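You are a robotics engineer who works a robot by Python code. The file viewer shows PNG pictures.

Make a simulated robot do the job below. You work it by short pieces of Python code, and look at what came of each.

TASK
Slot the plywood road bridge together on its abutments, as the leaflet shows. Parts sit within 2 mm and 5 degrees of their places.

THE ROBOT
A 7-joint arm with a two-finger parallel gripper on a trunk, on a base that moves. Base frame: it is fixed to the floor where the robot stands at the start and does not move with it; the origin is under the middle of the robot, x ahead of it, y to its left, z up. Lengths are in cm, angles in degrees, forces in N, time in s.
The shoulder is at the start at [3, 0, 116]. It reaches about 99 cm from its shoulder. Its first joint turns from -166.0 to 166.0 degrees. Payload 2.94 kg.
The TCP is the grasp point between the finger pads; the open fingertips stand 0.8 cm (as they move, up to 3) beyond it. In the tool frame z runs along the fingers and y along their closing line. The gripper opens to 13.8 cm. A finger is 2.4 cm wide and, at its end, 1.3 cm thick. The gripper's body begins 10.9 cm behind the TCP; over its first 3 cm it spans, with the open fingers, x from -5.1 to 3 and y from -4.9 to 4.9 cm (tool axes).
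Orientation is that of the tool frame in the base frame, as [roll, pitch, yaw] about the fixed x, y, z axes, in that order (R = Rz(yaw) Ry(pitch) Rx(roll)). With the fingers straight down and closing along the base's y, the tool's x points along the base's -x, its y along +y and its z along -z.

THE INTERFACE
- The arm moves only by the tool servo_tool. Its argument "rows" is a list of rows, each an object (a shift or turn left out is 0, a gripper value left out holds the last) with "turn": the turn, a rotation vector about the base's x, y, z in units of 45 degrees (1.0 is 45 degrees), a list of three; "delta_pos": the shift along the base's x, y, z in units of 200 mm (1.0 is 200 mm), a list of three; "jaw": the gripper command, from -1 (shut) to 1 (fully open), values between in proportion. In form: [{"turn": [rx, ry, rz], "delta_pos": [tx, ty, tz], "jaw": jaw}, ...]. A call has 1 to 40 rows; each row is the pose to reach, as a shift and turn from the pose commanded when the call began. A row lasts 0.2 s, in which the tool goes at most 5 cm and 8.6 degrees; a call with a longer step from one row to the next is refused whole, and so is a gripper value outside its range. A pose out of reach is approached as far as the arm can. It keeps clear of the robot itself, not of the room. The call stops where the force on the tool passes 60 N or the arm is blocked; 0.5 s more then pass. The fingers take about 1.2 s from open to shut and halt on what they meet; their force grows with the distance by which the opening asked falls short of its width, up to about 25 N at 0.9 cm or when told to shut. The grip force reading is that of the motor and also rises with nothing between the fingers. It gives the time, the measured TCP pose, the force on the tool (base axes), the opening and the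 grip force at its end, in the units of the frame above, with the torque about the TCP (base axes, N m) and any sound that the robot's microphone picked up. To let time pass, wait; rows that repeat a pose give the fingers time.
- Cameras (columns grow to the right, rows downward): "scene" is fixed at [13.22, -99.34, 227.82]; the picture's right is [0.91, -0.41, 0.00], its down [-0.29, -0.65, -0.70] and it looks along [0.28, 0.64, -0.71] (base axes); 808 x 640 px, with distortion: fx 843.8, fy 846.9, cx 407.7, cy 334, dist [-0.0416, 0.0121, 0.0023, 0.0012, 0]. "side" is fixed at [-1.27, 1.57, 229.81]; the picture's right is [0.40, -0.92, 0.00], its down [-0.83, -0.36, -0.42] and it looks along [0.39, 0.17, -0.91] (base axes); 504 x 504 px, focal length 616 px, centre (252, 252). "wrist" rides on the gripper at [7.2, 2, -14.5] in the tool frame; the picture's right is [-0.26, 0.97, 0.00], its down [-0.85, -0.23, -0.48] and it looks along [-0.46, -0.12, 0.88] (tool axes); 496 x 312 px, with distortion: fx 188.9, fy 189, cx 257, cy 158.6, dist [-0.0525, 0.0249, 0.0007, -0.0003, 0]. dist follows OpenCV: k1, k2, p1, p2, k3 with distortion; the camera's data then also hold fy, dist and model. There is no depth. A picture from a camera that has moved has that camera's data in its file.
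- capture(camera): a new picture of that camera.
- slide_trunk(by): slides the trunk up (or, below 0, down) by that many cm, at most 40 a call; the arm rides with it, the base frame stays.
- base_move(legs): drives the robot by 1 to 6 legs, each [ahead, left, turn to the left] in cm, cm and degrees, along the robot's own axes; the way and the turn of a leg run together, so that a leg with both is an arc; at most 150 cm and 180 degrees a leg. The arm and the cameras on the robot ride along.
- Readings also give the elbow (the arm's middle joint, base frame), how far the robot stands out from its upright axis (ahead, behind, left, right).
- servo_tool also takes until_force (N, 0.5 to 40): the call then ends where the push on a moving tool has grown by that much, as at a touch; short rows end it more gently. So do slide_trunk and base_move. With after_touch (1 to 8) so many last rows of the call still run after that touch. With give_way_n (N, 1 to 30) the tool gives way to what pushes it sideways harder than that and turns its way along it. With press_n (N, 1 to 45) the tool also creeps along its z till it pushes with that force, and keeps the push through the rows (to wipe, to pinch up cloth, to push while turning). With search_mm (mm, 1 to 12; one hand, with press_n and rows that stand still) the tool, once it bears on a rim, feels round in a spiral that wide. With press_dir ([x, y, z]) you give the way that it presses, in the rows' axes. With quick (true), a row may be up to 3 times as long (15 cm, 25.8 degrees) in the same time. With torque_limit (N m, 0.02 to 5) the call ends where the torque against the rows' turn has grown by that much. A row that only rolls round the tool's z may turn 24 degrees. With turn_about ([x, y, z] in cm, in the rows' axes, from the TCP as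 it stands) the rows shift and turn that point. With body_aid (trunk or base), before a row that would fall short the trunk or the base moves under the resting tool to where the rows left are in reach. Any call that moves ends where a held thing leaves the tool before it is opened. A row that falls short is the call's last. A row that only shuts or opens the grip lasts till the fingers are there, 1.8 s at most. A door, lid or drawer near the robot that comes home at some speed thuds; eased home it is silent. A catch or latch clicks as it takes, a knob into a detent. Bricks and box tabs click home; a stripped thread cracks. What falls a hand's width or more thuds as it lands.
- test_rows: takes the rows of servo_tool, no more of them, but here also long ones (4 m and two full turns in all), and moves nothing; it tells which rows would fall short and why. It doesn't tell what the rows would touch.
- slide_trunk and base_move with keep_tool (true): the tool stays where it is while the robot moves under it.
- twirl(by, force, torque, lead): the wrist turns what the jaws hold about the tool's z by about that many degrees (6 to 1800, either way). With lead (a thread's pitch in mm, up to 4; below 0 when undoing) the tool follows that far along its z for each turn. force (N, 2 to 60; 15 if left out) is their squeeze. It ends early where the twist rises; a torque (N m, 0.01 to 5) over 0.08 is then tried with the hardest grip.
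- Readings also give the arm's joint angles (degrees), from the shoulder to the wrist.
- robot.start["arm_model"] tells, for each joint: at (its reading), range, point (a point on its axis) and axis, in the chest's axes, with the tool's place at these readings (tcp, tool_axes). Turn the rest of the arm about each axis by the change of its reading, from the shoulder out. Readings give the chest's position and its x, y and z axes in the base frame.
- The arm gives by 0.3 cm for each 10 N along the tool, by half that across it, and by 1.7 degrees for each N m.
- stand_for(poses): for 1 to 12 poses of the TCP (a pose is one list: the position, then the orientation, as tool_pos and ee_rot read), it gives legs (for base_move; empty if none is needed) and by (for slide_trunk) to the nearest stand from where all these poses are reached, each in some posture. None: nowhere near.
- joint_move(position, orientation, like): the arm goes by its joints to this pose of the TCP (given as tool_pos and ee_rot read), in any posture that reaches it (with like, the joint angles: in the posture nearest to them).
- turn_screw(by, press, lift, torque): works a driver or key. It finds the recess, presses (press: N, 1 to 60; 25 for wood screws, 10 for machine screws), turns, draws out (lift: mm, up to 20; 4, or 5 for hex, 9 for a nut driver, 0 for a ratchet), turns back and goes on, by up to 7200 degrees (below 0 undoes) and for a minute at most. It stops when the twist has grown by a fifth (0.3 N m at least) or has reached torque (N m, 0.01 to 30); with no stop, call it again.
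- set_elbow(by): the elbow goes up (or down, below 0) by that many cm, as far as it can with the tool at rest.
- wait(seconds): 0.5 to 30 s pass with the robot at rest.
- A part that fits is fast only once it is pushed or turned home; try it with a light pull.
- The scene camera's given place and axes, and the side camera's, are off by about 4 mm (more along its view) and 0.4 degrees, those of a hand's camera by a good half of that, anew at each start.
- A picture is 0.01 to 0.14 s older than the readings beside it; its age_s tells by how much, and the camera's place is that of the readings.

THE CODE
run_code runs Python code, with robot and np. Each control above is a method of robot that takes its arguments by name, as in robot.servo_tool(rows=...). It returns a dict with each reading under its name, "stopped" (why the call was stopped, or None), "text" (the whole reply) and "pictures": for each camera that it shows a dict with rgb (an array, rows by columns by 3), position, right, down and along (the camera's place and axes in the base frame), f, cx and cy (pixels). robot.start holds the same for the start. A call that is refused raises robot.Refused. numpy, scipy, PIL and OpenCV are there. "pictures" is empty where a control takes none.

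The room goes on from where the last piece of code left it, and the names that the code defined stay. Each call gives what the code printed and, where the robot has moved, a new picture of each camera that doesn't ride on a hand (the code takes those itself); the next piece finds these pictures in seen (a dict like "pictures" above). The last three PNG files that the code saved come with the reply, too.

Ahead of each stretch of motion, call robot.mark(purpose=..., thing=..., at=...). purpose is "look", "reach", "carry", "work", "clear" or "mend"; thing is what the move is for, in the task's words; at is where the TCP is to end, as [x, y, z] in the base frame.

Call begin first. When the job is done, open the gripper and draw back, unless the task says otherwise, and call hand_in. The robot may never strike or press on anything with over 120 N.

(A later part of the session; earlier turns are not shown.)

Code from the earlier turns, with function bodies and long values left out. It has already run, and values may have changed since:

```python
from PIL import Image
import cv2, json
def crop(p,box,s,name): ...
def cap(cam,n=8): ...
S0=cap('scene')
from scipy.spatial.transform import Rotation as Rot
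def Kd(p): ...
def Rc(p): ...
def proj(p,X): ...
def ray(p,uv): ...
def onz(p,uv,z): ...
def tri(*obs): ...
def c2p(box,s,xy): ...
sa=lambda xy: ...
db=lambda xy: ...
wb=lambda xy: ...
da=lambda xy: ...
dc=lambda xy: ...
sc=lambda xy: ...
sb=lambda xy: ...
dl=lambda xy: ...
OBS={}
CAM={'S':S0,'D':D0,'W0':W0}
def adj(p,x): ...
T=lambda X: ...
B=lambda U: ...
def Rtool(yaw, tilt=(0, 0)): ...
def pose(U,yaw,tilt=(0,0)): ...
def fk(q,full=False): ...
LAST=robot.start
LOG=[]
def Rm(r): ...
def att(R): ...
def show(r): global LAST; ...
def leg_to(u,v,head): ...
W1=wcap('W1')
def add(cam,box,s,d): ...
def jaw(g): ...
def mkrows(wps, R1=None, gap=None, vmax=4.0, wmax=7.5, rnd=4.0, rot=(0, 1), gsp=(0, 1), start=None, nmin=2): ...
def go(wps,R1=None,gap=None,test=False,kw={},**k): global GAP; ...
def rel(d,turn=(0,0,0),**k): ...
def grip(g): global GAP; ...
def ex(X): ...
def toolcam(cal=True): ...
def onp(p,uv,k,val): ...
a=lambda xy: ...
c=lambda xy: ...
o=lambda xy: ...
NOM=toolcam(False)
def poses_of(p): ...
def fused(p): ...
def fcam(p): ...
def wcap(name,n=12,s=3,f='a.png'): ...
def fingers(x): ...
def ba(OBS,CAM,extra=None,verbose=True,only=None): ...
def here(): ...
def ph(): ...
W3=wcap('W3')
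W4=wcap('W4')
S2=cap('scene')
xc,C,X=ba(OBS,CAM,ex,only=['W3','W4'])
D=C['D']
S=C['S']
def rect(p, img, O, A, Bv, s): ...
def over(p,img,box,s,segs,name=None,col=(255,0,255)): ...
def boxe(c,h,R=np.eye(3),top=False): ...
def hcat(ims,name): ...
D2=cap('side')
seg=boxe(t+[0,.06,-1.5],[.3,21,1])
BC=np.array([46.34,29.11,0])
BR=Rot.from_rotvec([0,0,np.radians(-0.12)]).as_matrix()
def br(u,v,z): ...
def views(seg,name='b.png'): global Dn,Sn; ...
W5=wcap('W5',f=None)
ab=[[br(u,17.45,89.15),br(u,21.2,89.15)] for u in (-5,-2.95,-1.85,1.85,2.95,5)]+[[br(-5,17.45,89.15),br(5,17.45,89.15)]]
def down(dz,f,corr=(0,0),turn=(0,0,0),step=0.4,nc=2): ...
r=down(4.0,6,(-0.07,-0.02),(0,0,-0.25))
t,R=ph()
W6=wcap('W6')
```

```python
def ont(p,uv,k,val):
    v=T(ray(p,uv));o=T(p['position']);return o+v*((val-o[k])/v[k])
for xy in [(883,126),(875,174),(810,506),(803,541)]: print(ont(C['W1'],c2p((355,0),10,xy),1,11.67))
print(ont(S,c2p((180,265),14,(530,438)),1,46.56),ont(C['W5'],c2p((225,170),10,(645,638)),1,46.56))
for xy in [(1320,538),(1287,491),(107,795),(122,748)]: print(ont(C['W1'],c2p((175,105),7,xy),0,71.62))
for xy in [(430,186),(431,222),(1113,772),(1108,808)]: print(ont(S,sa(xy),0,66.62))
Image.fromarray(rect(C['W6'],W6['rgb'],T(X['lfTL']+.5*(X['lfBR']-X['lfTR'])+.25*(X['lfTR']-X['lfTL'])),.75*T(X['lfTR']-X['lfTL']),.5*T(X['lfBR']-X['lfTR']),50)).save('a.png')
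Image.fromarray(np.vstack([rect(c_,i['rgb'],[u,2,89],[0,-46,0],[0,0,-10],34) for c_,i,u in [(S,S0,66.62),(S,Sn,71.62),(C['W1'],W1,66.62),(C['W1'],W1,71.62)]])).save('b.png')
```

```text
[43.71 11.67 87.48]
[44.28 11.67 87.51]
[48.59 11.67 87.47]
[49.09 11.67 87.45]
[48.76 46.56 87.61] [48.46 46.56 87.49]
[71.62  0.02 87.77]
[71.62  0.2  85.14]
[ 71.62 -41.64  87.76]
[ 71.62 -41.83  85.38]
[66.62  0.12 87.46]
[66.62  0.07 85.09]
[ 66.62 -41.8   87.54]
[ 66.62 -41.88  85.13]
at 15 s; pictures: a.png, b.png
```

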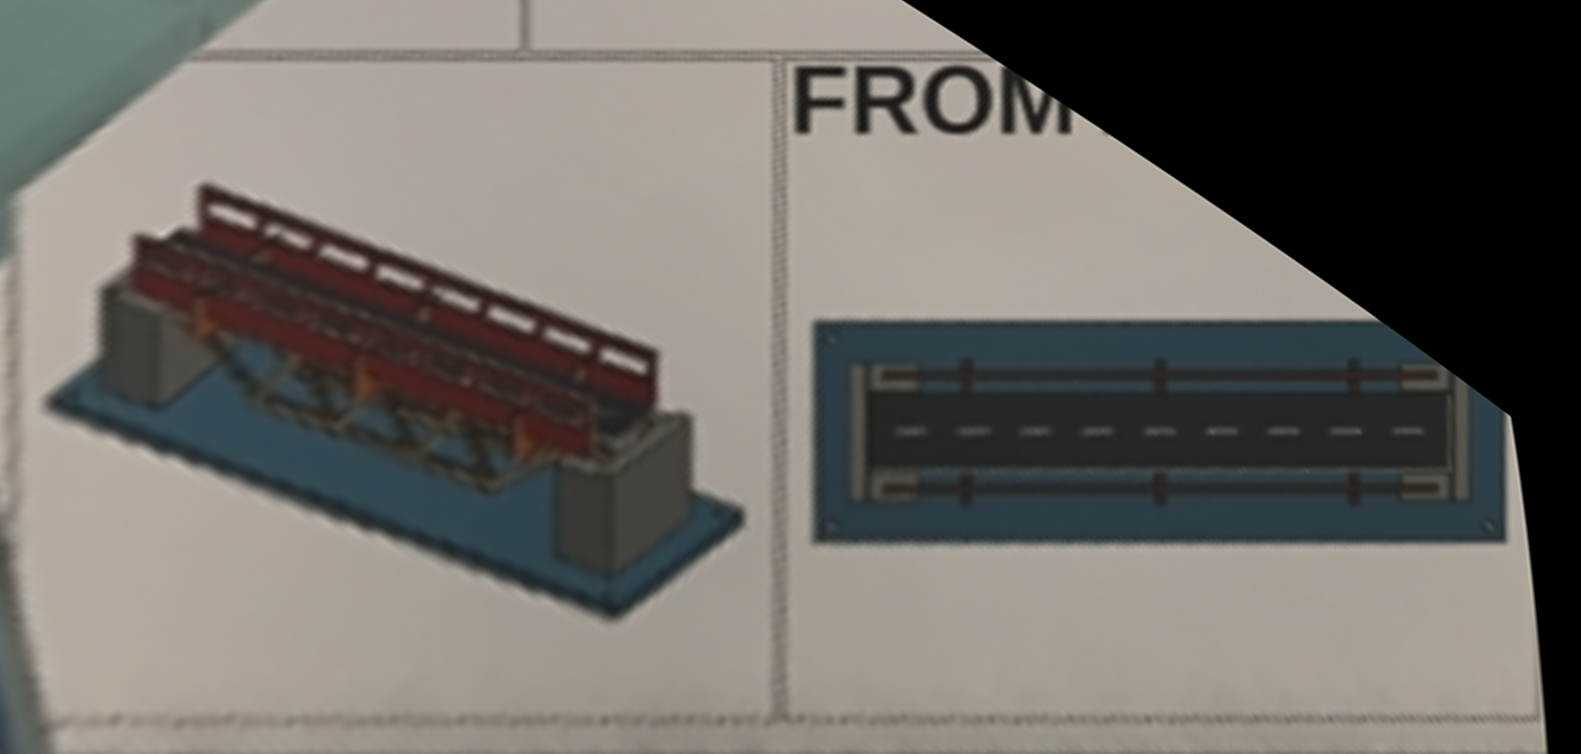

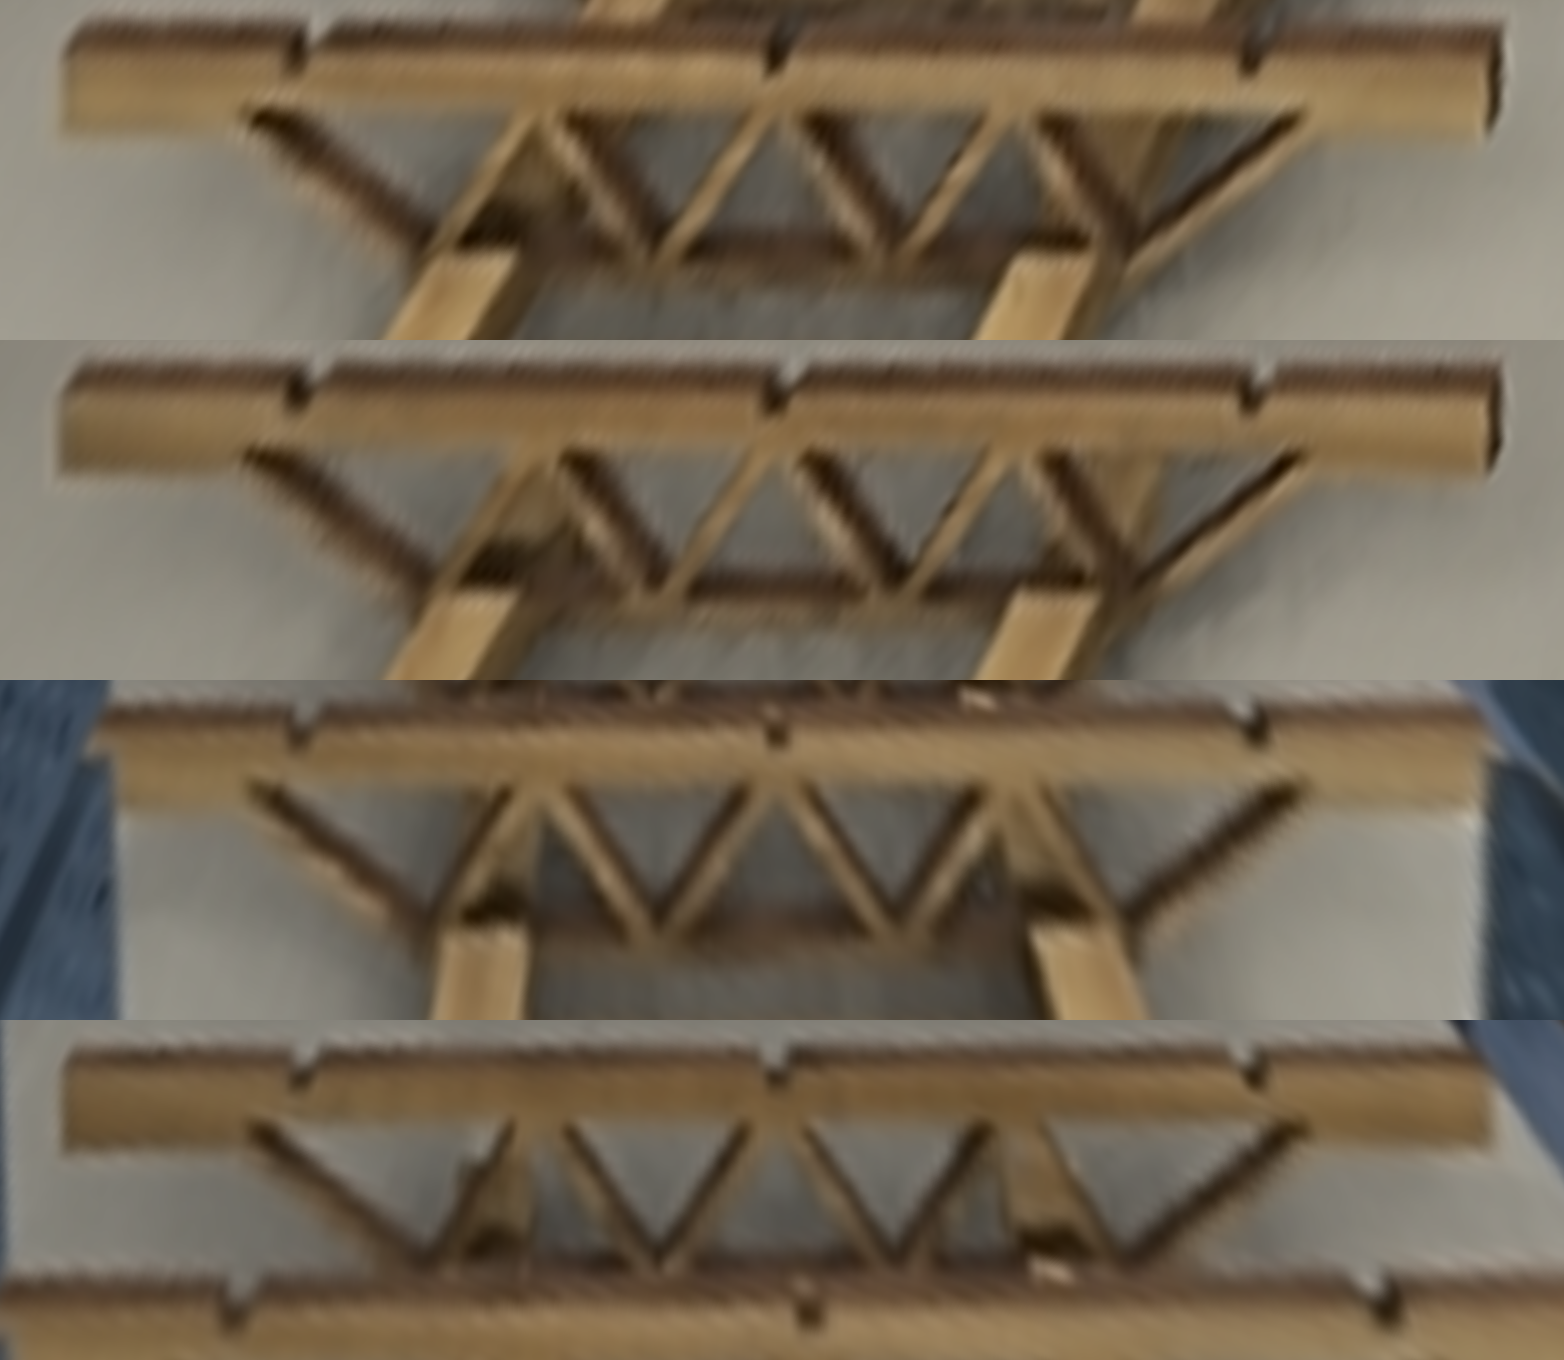

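```python
robot.mark(purpose='work',thing='first truss',at=B([48.75,29.05,90.2]).tolist())
r=down(0.45,14,(0,0.07),step=0.15,nc=1);t,R=ph()
if t[2]>90.0:
    robot.mark(purpose='clear',thing='first truss',at=B([48.75,29.05,97]).tolist())
    grip(3.2)
    W7=wcap('W7',f='c.png')
    robot.mark(purpose='reach',thing='second truss',at=B([71.92,-20.88,88]).tolist())
    st=here();go([st[0]+[0,0,8],[52,2,98],[71.92,-20.88,97],[71.92,-20.88,92.5]],Rtool(90),start=st,rnd=6)
    W8=wcap('W8',f=None)
    over(C['W8'],W8['rgb'],(150,0,350,250),5,boxe([71.92,-20.87,86.5],[.3,21,1],top=True)+boxe([71.92,-20.87,86.5],[.5,.5,1],top=True),'a.png')
    views(boxe(br(2.4,0,88.55),[.3,21,1.2],BR,top=True))
```

```text
t 16.0 U [48.77 28.93 90.17] yaw,tu,tv [89.6  0.1 -0.1] F [ 2.85 -0.26  9.6 ] M [ 0.03 -0.06  0.07] gap 0.6 24.4 stop None
   q [-38.5, 32.3, 13.4, 115.7, -13.1, 33.3, -29.1] chest [ 17.45  -4.1  115.88] [("joints allow a turn about the tool's z of", [260.0, -180.0])]
here [48.83 29.01 90.14] [89.68  0.12 -0.11]
t 17.6 U [48.85 29.01 90.15] yaw,tu,tv [89.6  0.1 -0.1] F [ 1.41 -0.86  0.7 ] M [-0.02  0.01  0.01] gap 3.21 0.2 stop None
   q [-38.5, 32.2, 13.5, 115.7, -13.1, 33.3, -29.1] chest [ 17.37  -4.04 116.02] [('mean force', [0.18, -0.14, 0.35]), ("joints allow a turn about the tool's z of", [260.0, -180.0])]
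W7
   [48.85 29.01 90.15 89.6   0.1  -0.1 ]
   [48.91 29.04 90.24 89.71  0.08 -0.17]
   [48.74 29.15 90.17 89.8   0.17 -0.15]
t 21.9 U [ 71.86 -20.92  92.  ] yaw,tu,tv [89.6 -0.2  0.1] F [ 0.4   0.61 -0.5 ] M [ 0.03 -0.02  0.  ] gap 3.21 0.0 stop None
   q [19.1, 41.6, 1.9, 91.7, -2.0, 46.9, -106.3] chest [ 17.37  -4.04 115.99] [("joints allow a turn about the tool's z of", [320.0, -100.0])]
W8
   [ 71.86 -20.92  92.    89.6   -0.2    0.1 ]
   [ 71.94 -20.9   92.    89.67  -0.12   0.14]
   [ 71.89 -20.91  91.94  89.73  -0.14   0.21]
at 22 s; pictures: scene, side, c.png, a.png, b.png
```

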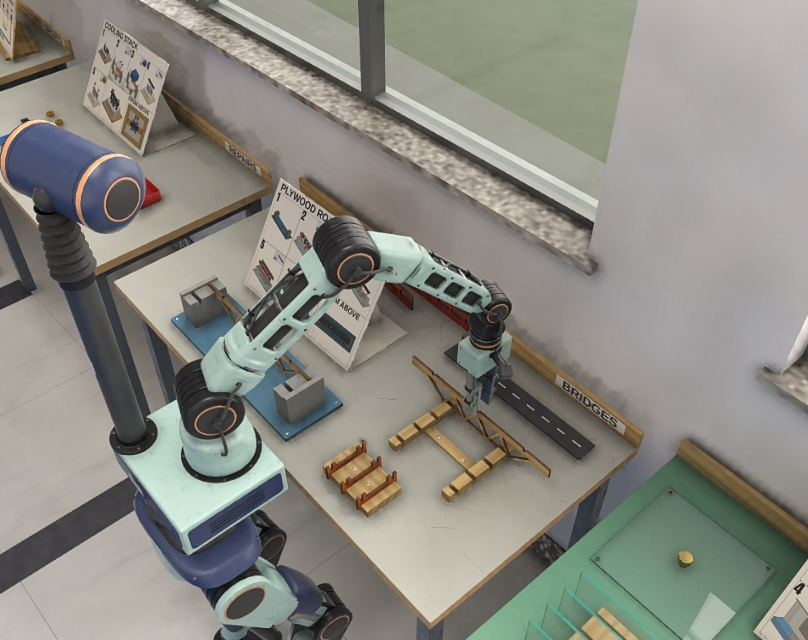

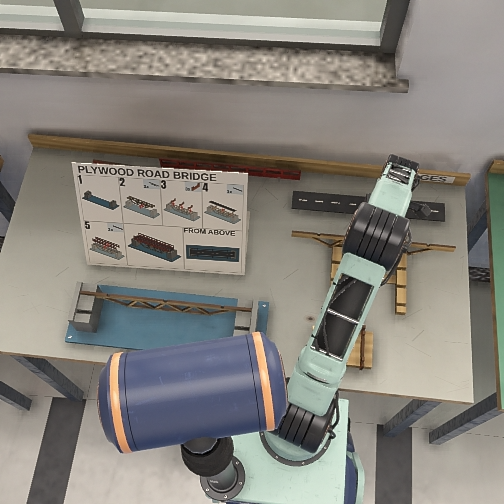

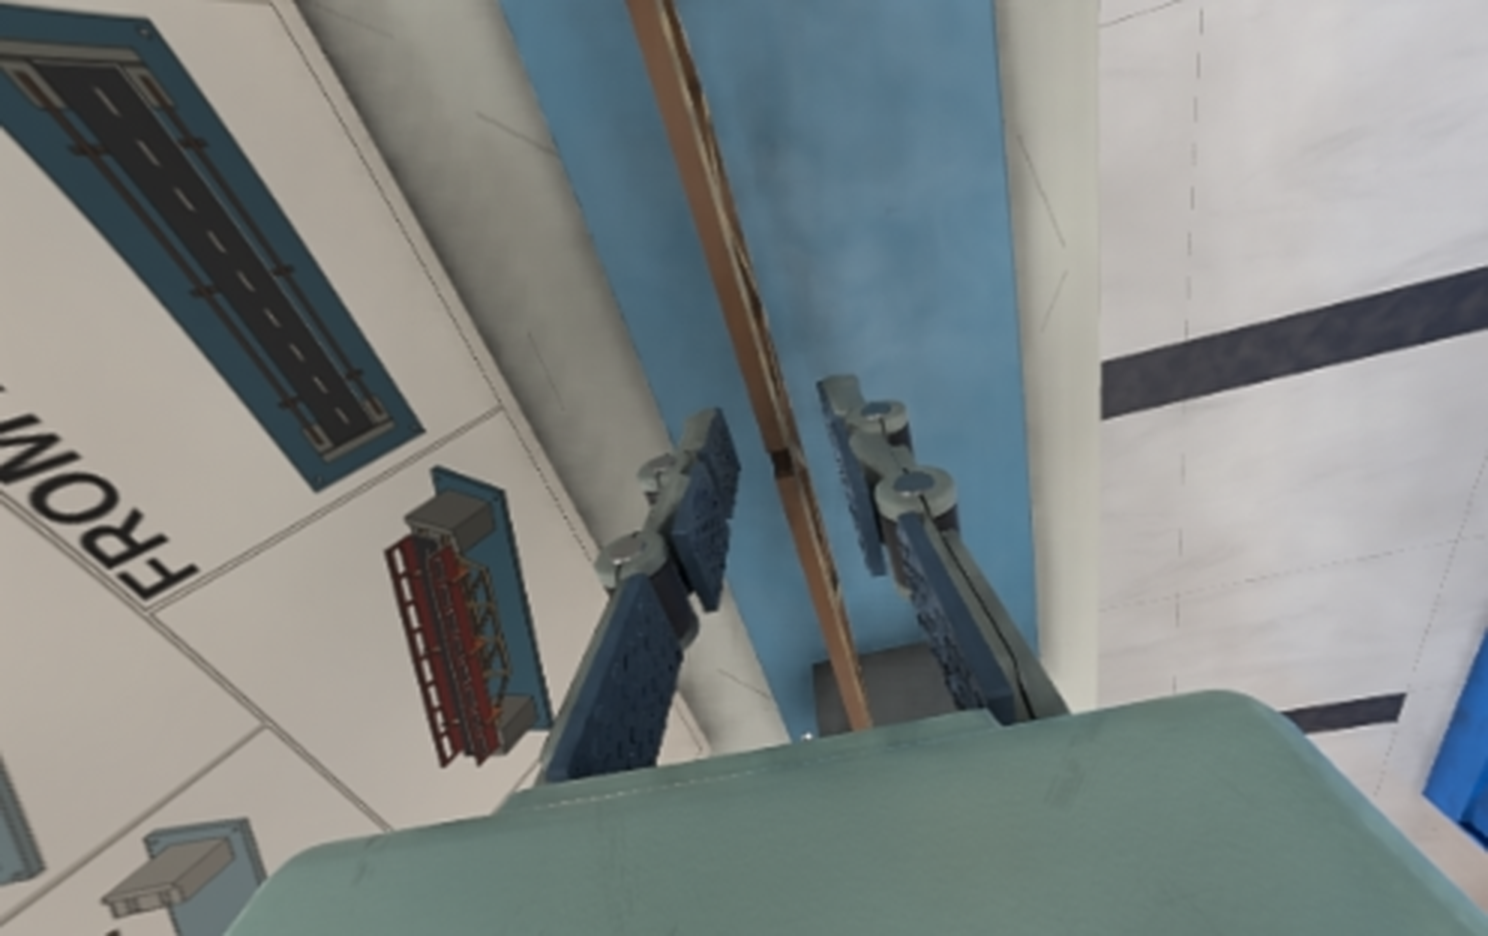

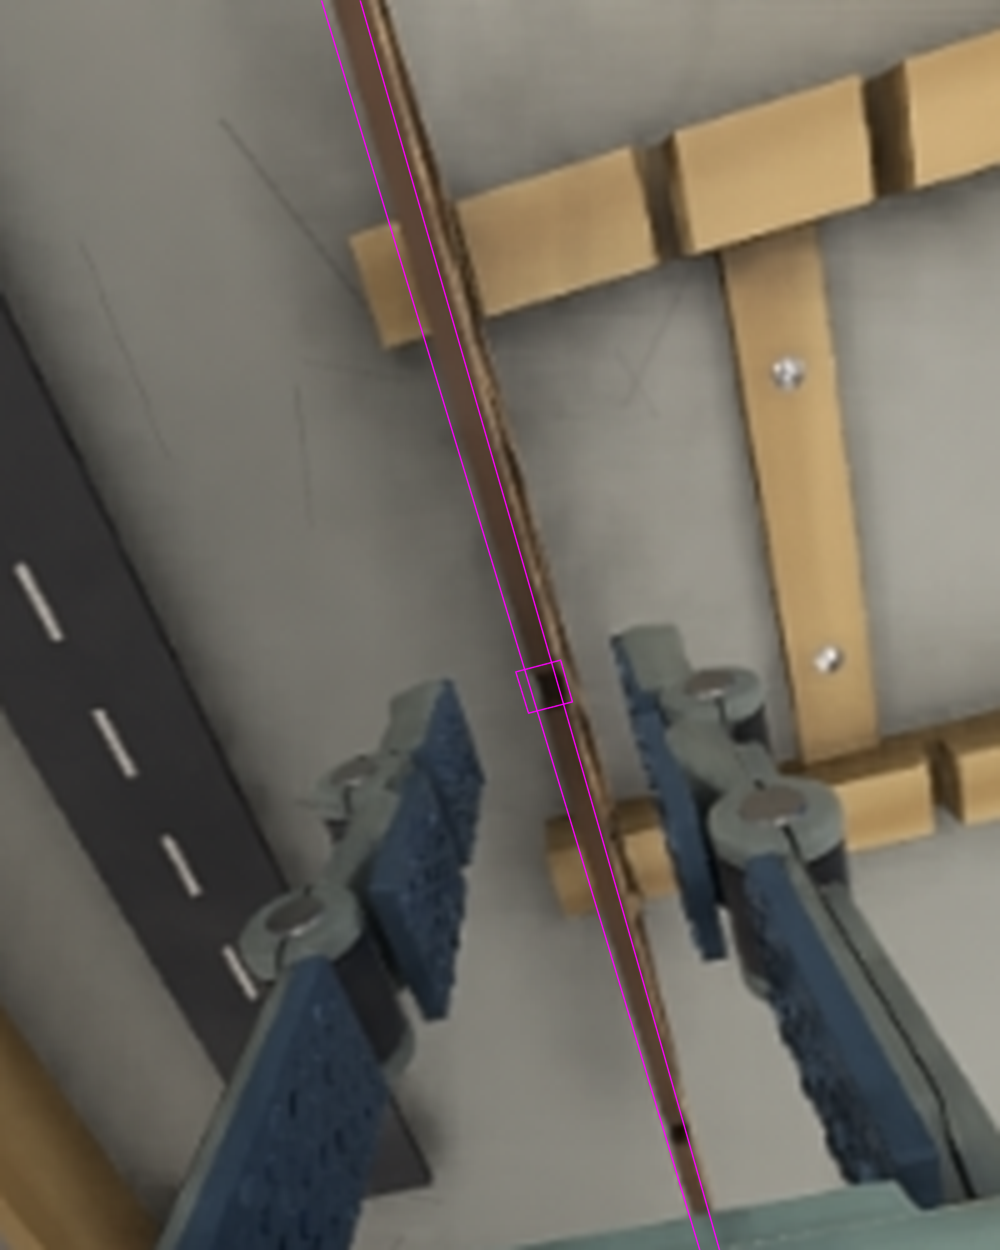

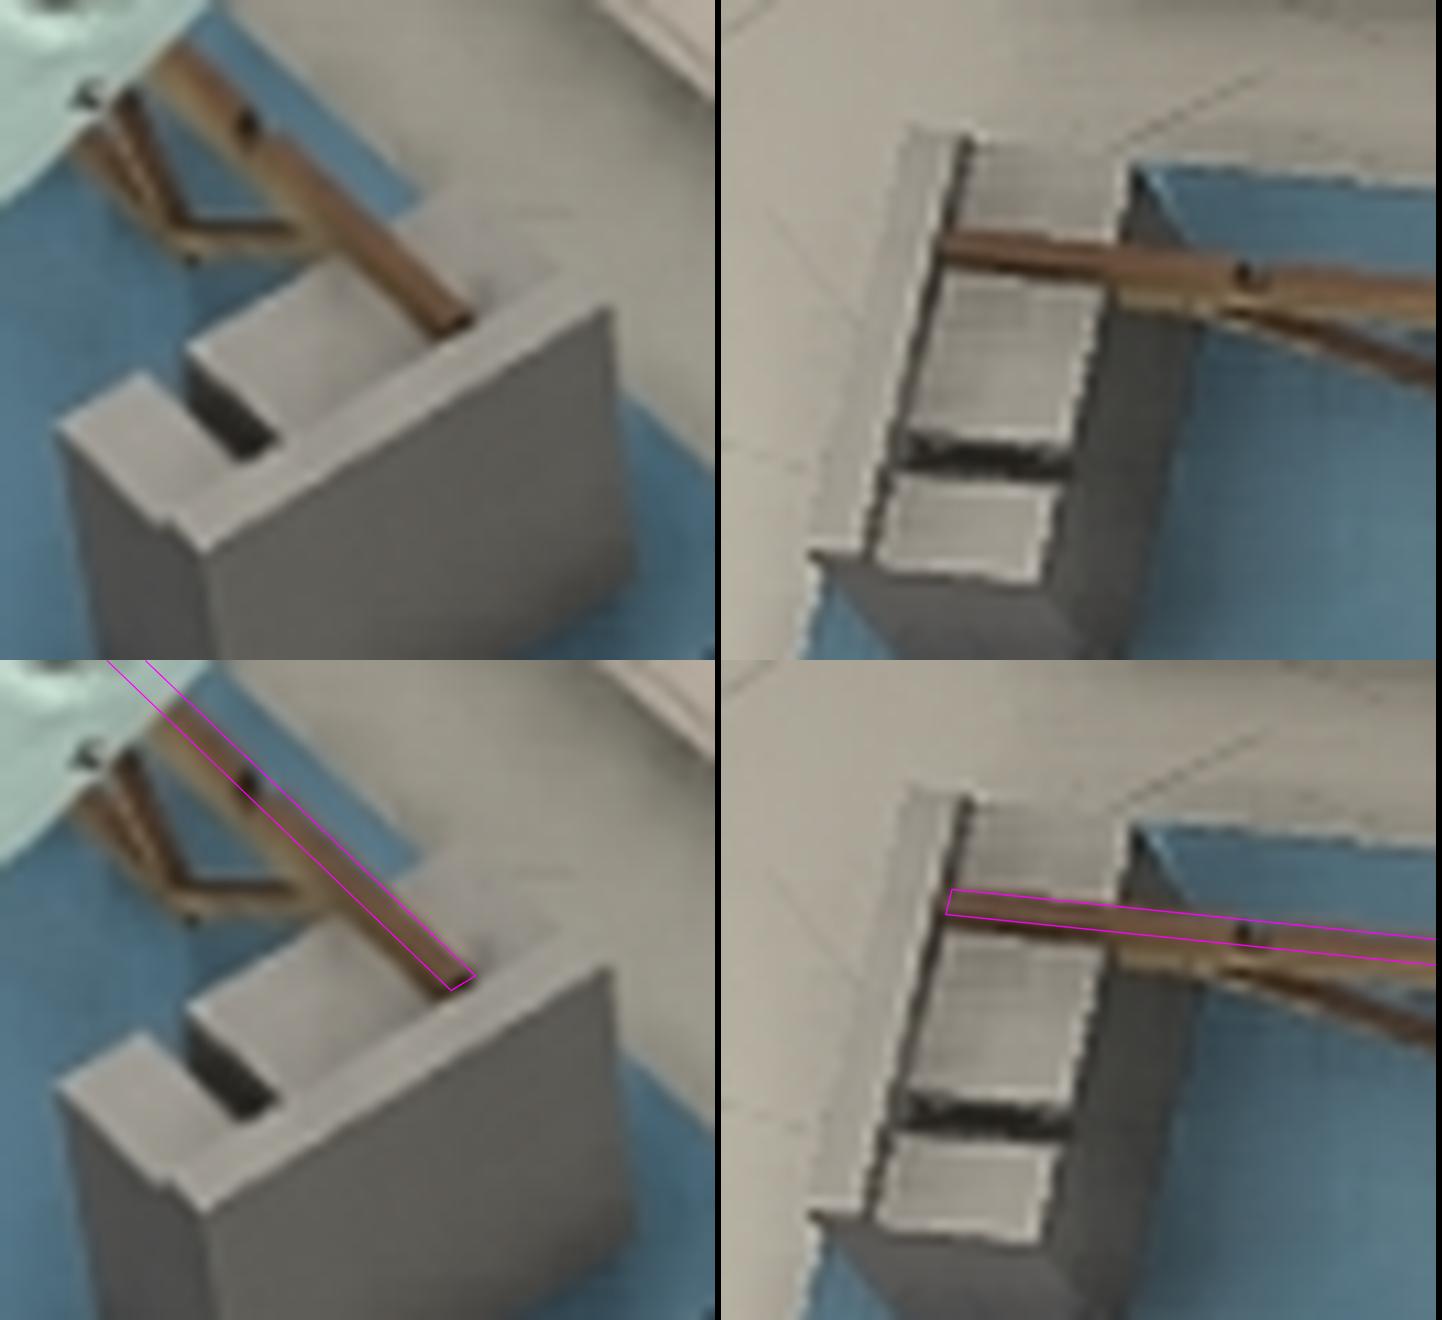

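```python
add('W8',(150,0),5,{'scr2':(787,373),'scr1':(828,659)})
go([[71.86,-20.89,88.0]],Rtool(90),start=here(),vmax=2.5)
grip(0);G=ph()
W9=wcap('W9',f=None)
assert 0.4<LAST['finger_gap']<0.8
robot.mark(purpose='carry',thing='second truss',at=B([43.94,29.08,90.2]).tolist())
st=here()
go([st[0]+[0,0,12.5],[43.94,5,101],[43.94,29.08,101],[43.94,29.08,98.5]],Rtool(89.88),start=st,rnd=7)
t,R=ph();W10=wcap('W10')
off=np.array([0,-20.87-G[0][1],87.52-G[0][2]-1.2]);print(off)
Sn=cap('scene');Dn=cap('side');seg=boxe(t+off,[.3,21,1.2],BR)
hcat([over(S,Sn['rgb'],(260,340,305,400),14,seg),over(D,Dn['rgb'],(55,280,105,320),14,seg)],'b.png')
Image.fromarray(np.hstack([np.array(Image.fromarray(w['rgb']).crop((195,0,305,250)).resize((440,1000),Image.LANCZOS)) for w in (W4,W9,W10)])).save('c.png')
```

```text
t 23.1 U [ 71.92 -20.96  88.13] yaw,tu,tv [90.1 -0.3  0.3] F [ 1.05 -0.33  0.4 ] M [ 0.04 -0.    0.03] gap 3.21 0.0 stop None
   q [19.2, 45.5, 2.1, 92.1, -2.5, 42.5, -106.4] chest [ 17.37  -4.04 115.99] [("joints allow a turn about the tool's z of", [320.0, -100.0])]
t 23.8 U [ 71.92 -20.96  88.11] yaw,tu,tv [90.1 -0.3  0.2] F [ 0.29 -0.09 -0.8 ] M [-0.01  0.01  0.01] gap 0.61 23.9 stop None
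   q [19.2, 45.5, 2.1, 92.1, -2.5, 42.5, -106.4] chest [ 17.37  -4.04 115.99] [('mean force', [-0.16, 0.04, -0.07]), ("joints allow a turn about the tool's z of", [320.0, -100.0])]
here [ 71.89 -20.89  88.05] [90.22 -0.22  0.14]
W9
   [ 71.92 -20.96  88.11  90.1   -0.3    0.2 ]
   [ 71.87 -20.85  87.97  90.31  -0.19   0.13]
   [ 71.89 -20.86  88.07  90.26  -0.17   0.09]
t 28.2 U [43.81 29.41 98.16] yaw,tu,tv [90.  -0.   0.1] F [ 0.36 -0.85  0.3 ] M [-0.03  0.02  0.02] gap 0.61 24.2 stop None
   q [-32.0, 20.6, 26.8, 119.0, -13.3, 43.1, -23.2] chest [ 17.38  -4.12 116.06] [("joints allow a turn about the tool's z of", [240.0, -190.0])]
here [43.91 29.43 98.25] [90.03  0.09  0.03]
W10
   [43.81 29.41 98.16 90.   -0.    0.1 ]
   [44.05 29.49 98.32 90.07  0.1  -0.02]
   [43.87 29.4  98.27 90.02  0.17 -0.  ]
[ 0.    0.02 -1.73]
at 28 s; pictures: scene, side, a.png, b.png, c.png
```

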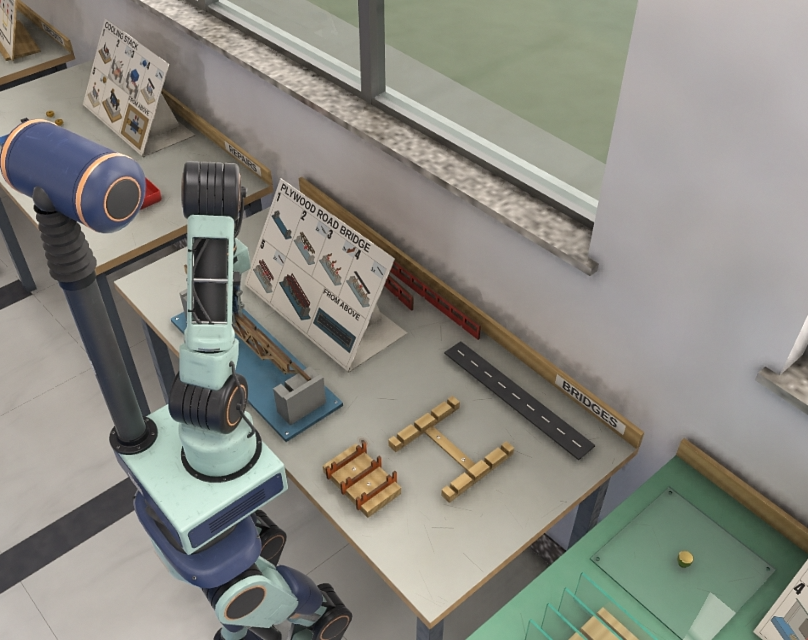

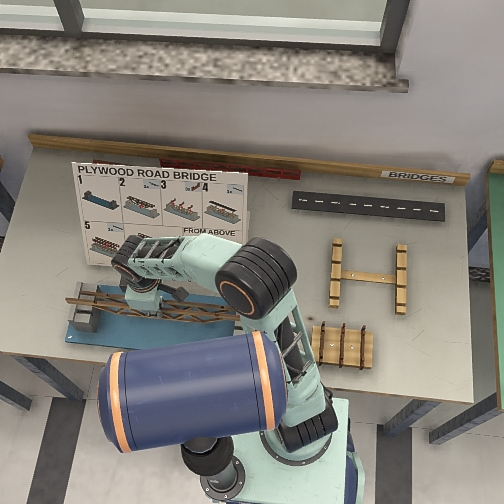

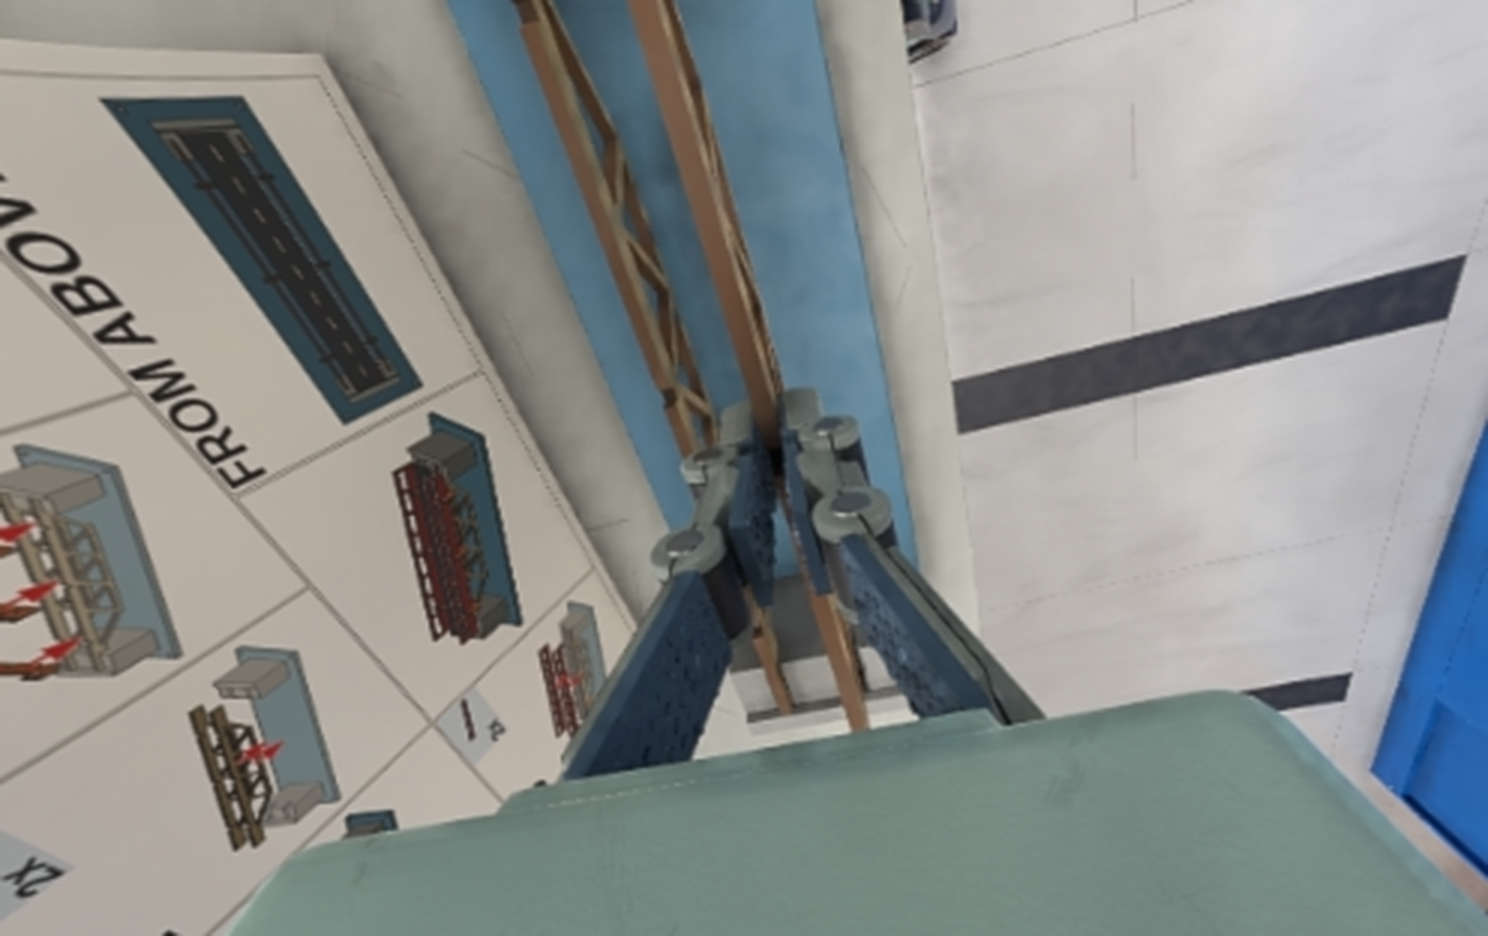

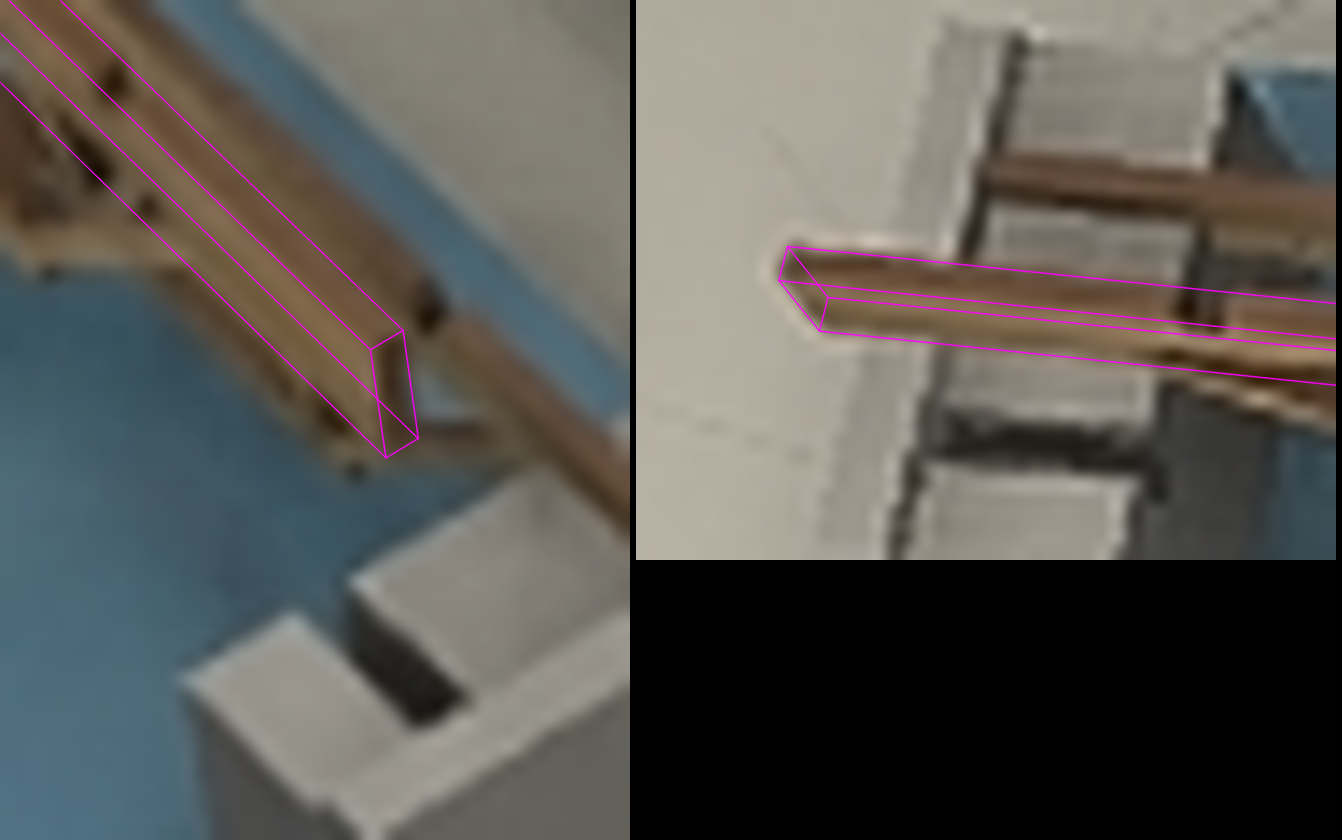

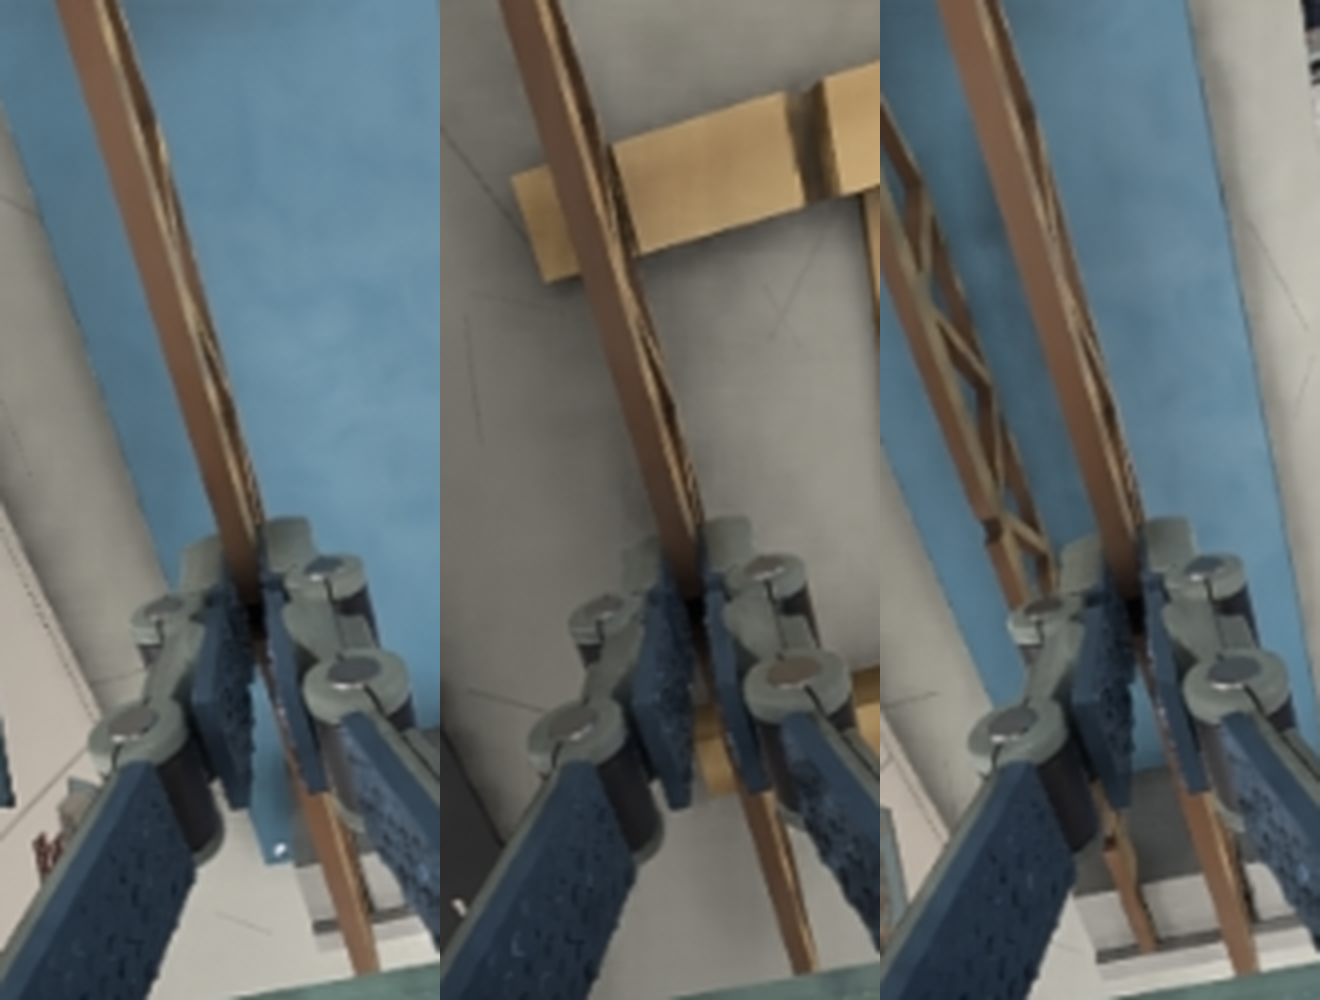

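```python
rel([0.03,-0.33,-4.9],(-0.2,0,-0.15),vmax=2)
t,R=ph();views(boxe(t+off,[.3,21,1.2],BR))
```

```text
t 29.5 U [43.93 28.75 93.54] yaw,tu,tv [89.6 -0.1  0. ] F [-0.82 -1.63 -1.2 ] M [-0.02 -0.02 -0.02] gap 0.61 24.6 stop None
   q [-34.2, 25.8, 23.9, 121.5, -17.5, 35.9, -19.7] chest [ 17.37  -4.1  116.06] [("joints allow a turn about the tool's z of", [250.0, -190.0])]
here [43.89 28.77 93.53] [89.68 -0.02 -0.02]
at 29 s; pictures: scene, side, b.png
```

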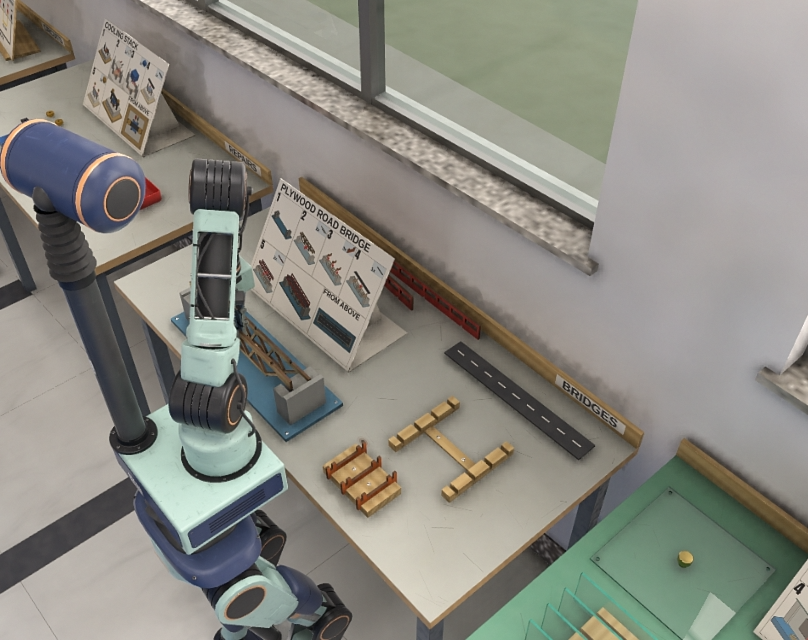

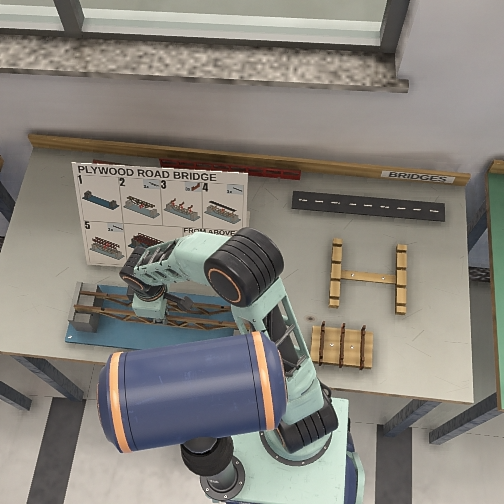

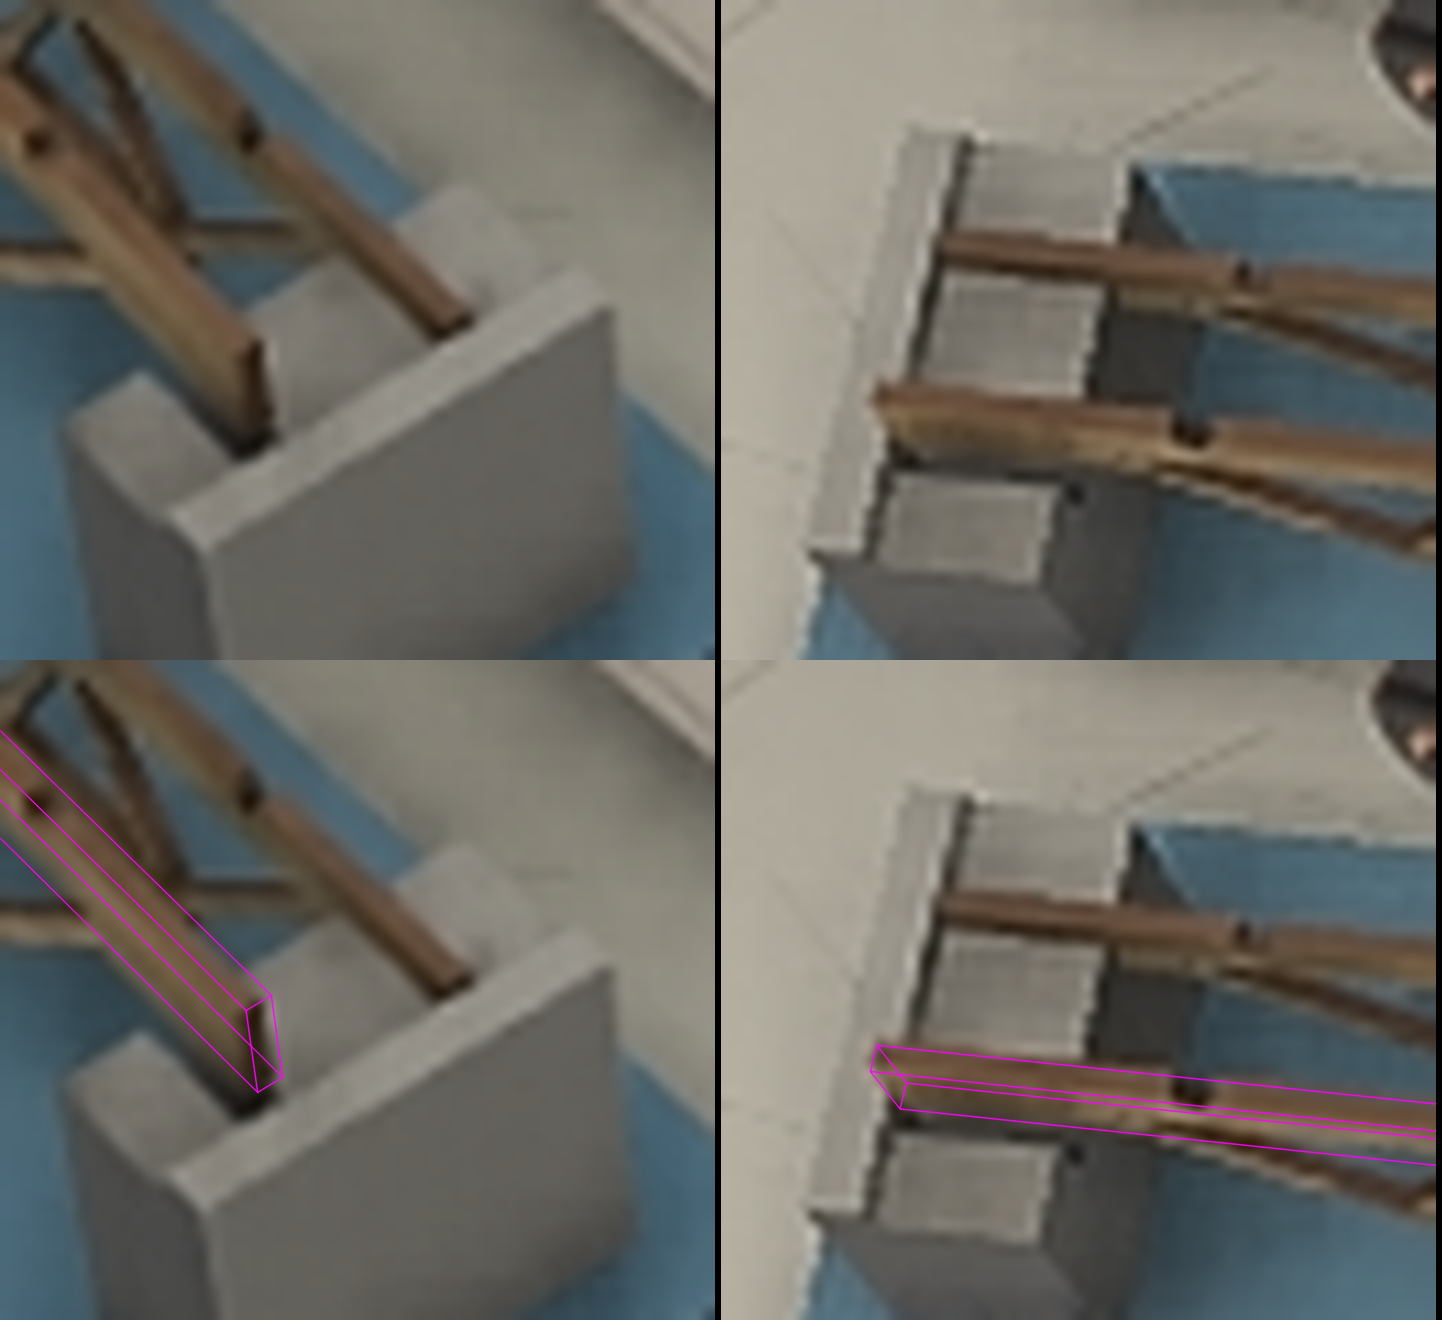

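```python
def down(dz,f,corr=(0,0),turn=(0,0,0),step=0.35,lead=(0.08,0.2,0.4)):
    zs=list(lead)+list(np.linspace(lead[-1] if lead else 0,dz,int(np.ceil((dz-(lead[-1] if lead else 0))/step))+1)[1:])
    rows=[{'delta_pos':(B([corr[0],corr[1],-z])/20).tolist(),'turn':(B(turn)/45).tolist()} for z in zs]
    return show(robot.servo_tool(rows=rows,until_force=f))
def show(r):
    global LAST; LAST=r; LOG.append({k:v for k,v in r.items() if k!='pictures'})
    print('t',r['clock'],'U',T(r['tool_pos']),'yaw,tu,tv',att(Rm(r)),'F',T(r['wrist_force']),'M',T(r['wrist_torque']),'gap',r['finger_gap'],r['finger_force'],'stop',r['stopped'])
    print('   q',r['joint angles'],'chest',T(r['chest position']),[ (k,v) for k,v in r.items() if k not in robot.start and not k.startswith(('joints allow','stopped'))],[l for l in r['text'].split('\n') if ':' not in l])
    return r
r=down(4.0,11,(0.08,0.31),(-0.05,0,0.12))
t,R=ph();views(boxe(br(2.4,0,88.55),[.3,21,1.2],BR,top=True)+boxe(br(-2.4,0,88.55),[.3,21,1.2],BR,top=True));W11=wcap('W11')
```

```text
t 32.9 U [43.98 29.25 90.18] yaw,tu,tv [89.7 -0.   0. ] F [ 0.98 -0.2   1.2 ] M [ 0.02 -0.05  0.01] gap 0.61 24.8 stop stopped in row 14: the force on the tool changed by as much as was asked; the commanded pose now lies on the row's line, as far along as the tool got
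   q [-36.6, 30.3, 21.4, 121.4, -20.5, 31.6, -17.1] chest [ 17.37  -4.11 116.05] [] []
here [43.95 29.24 90.28] [89.75  0.1  -0.04]
W11
   [43.98 29.25 90.18 89.7  -0.    0.  ]
   [43.96 29.33 90.43 89.77  0.17 -0.08]
   [43.93 29.13 90.24 89.78  0.12 -0.04]
at 33 s; pictures: scene, side, b.png, a.png
```

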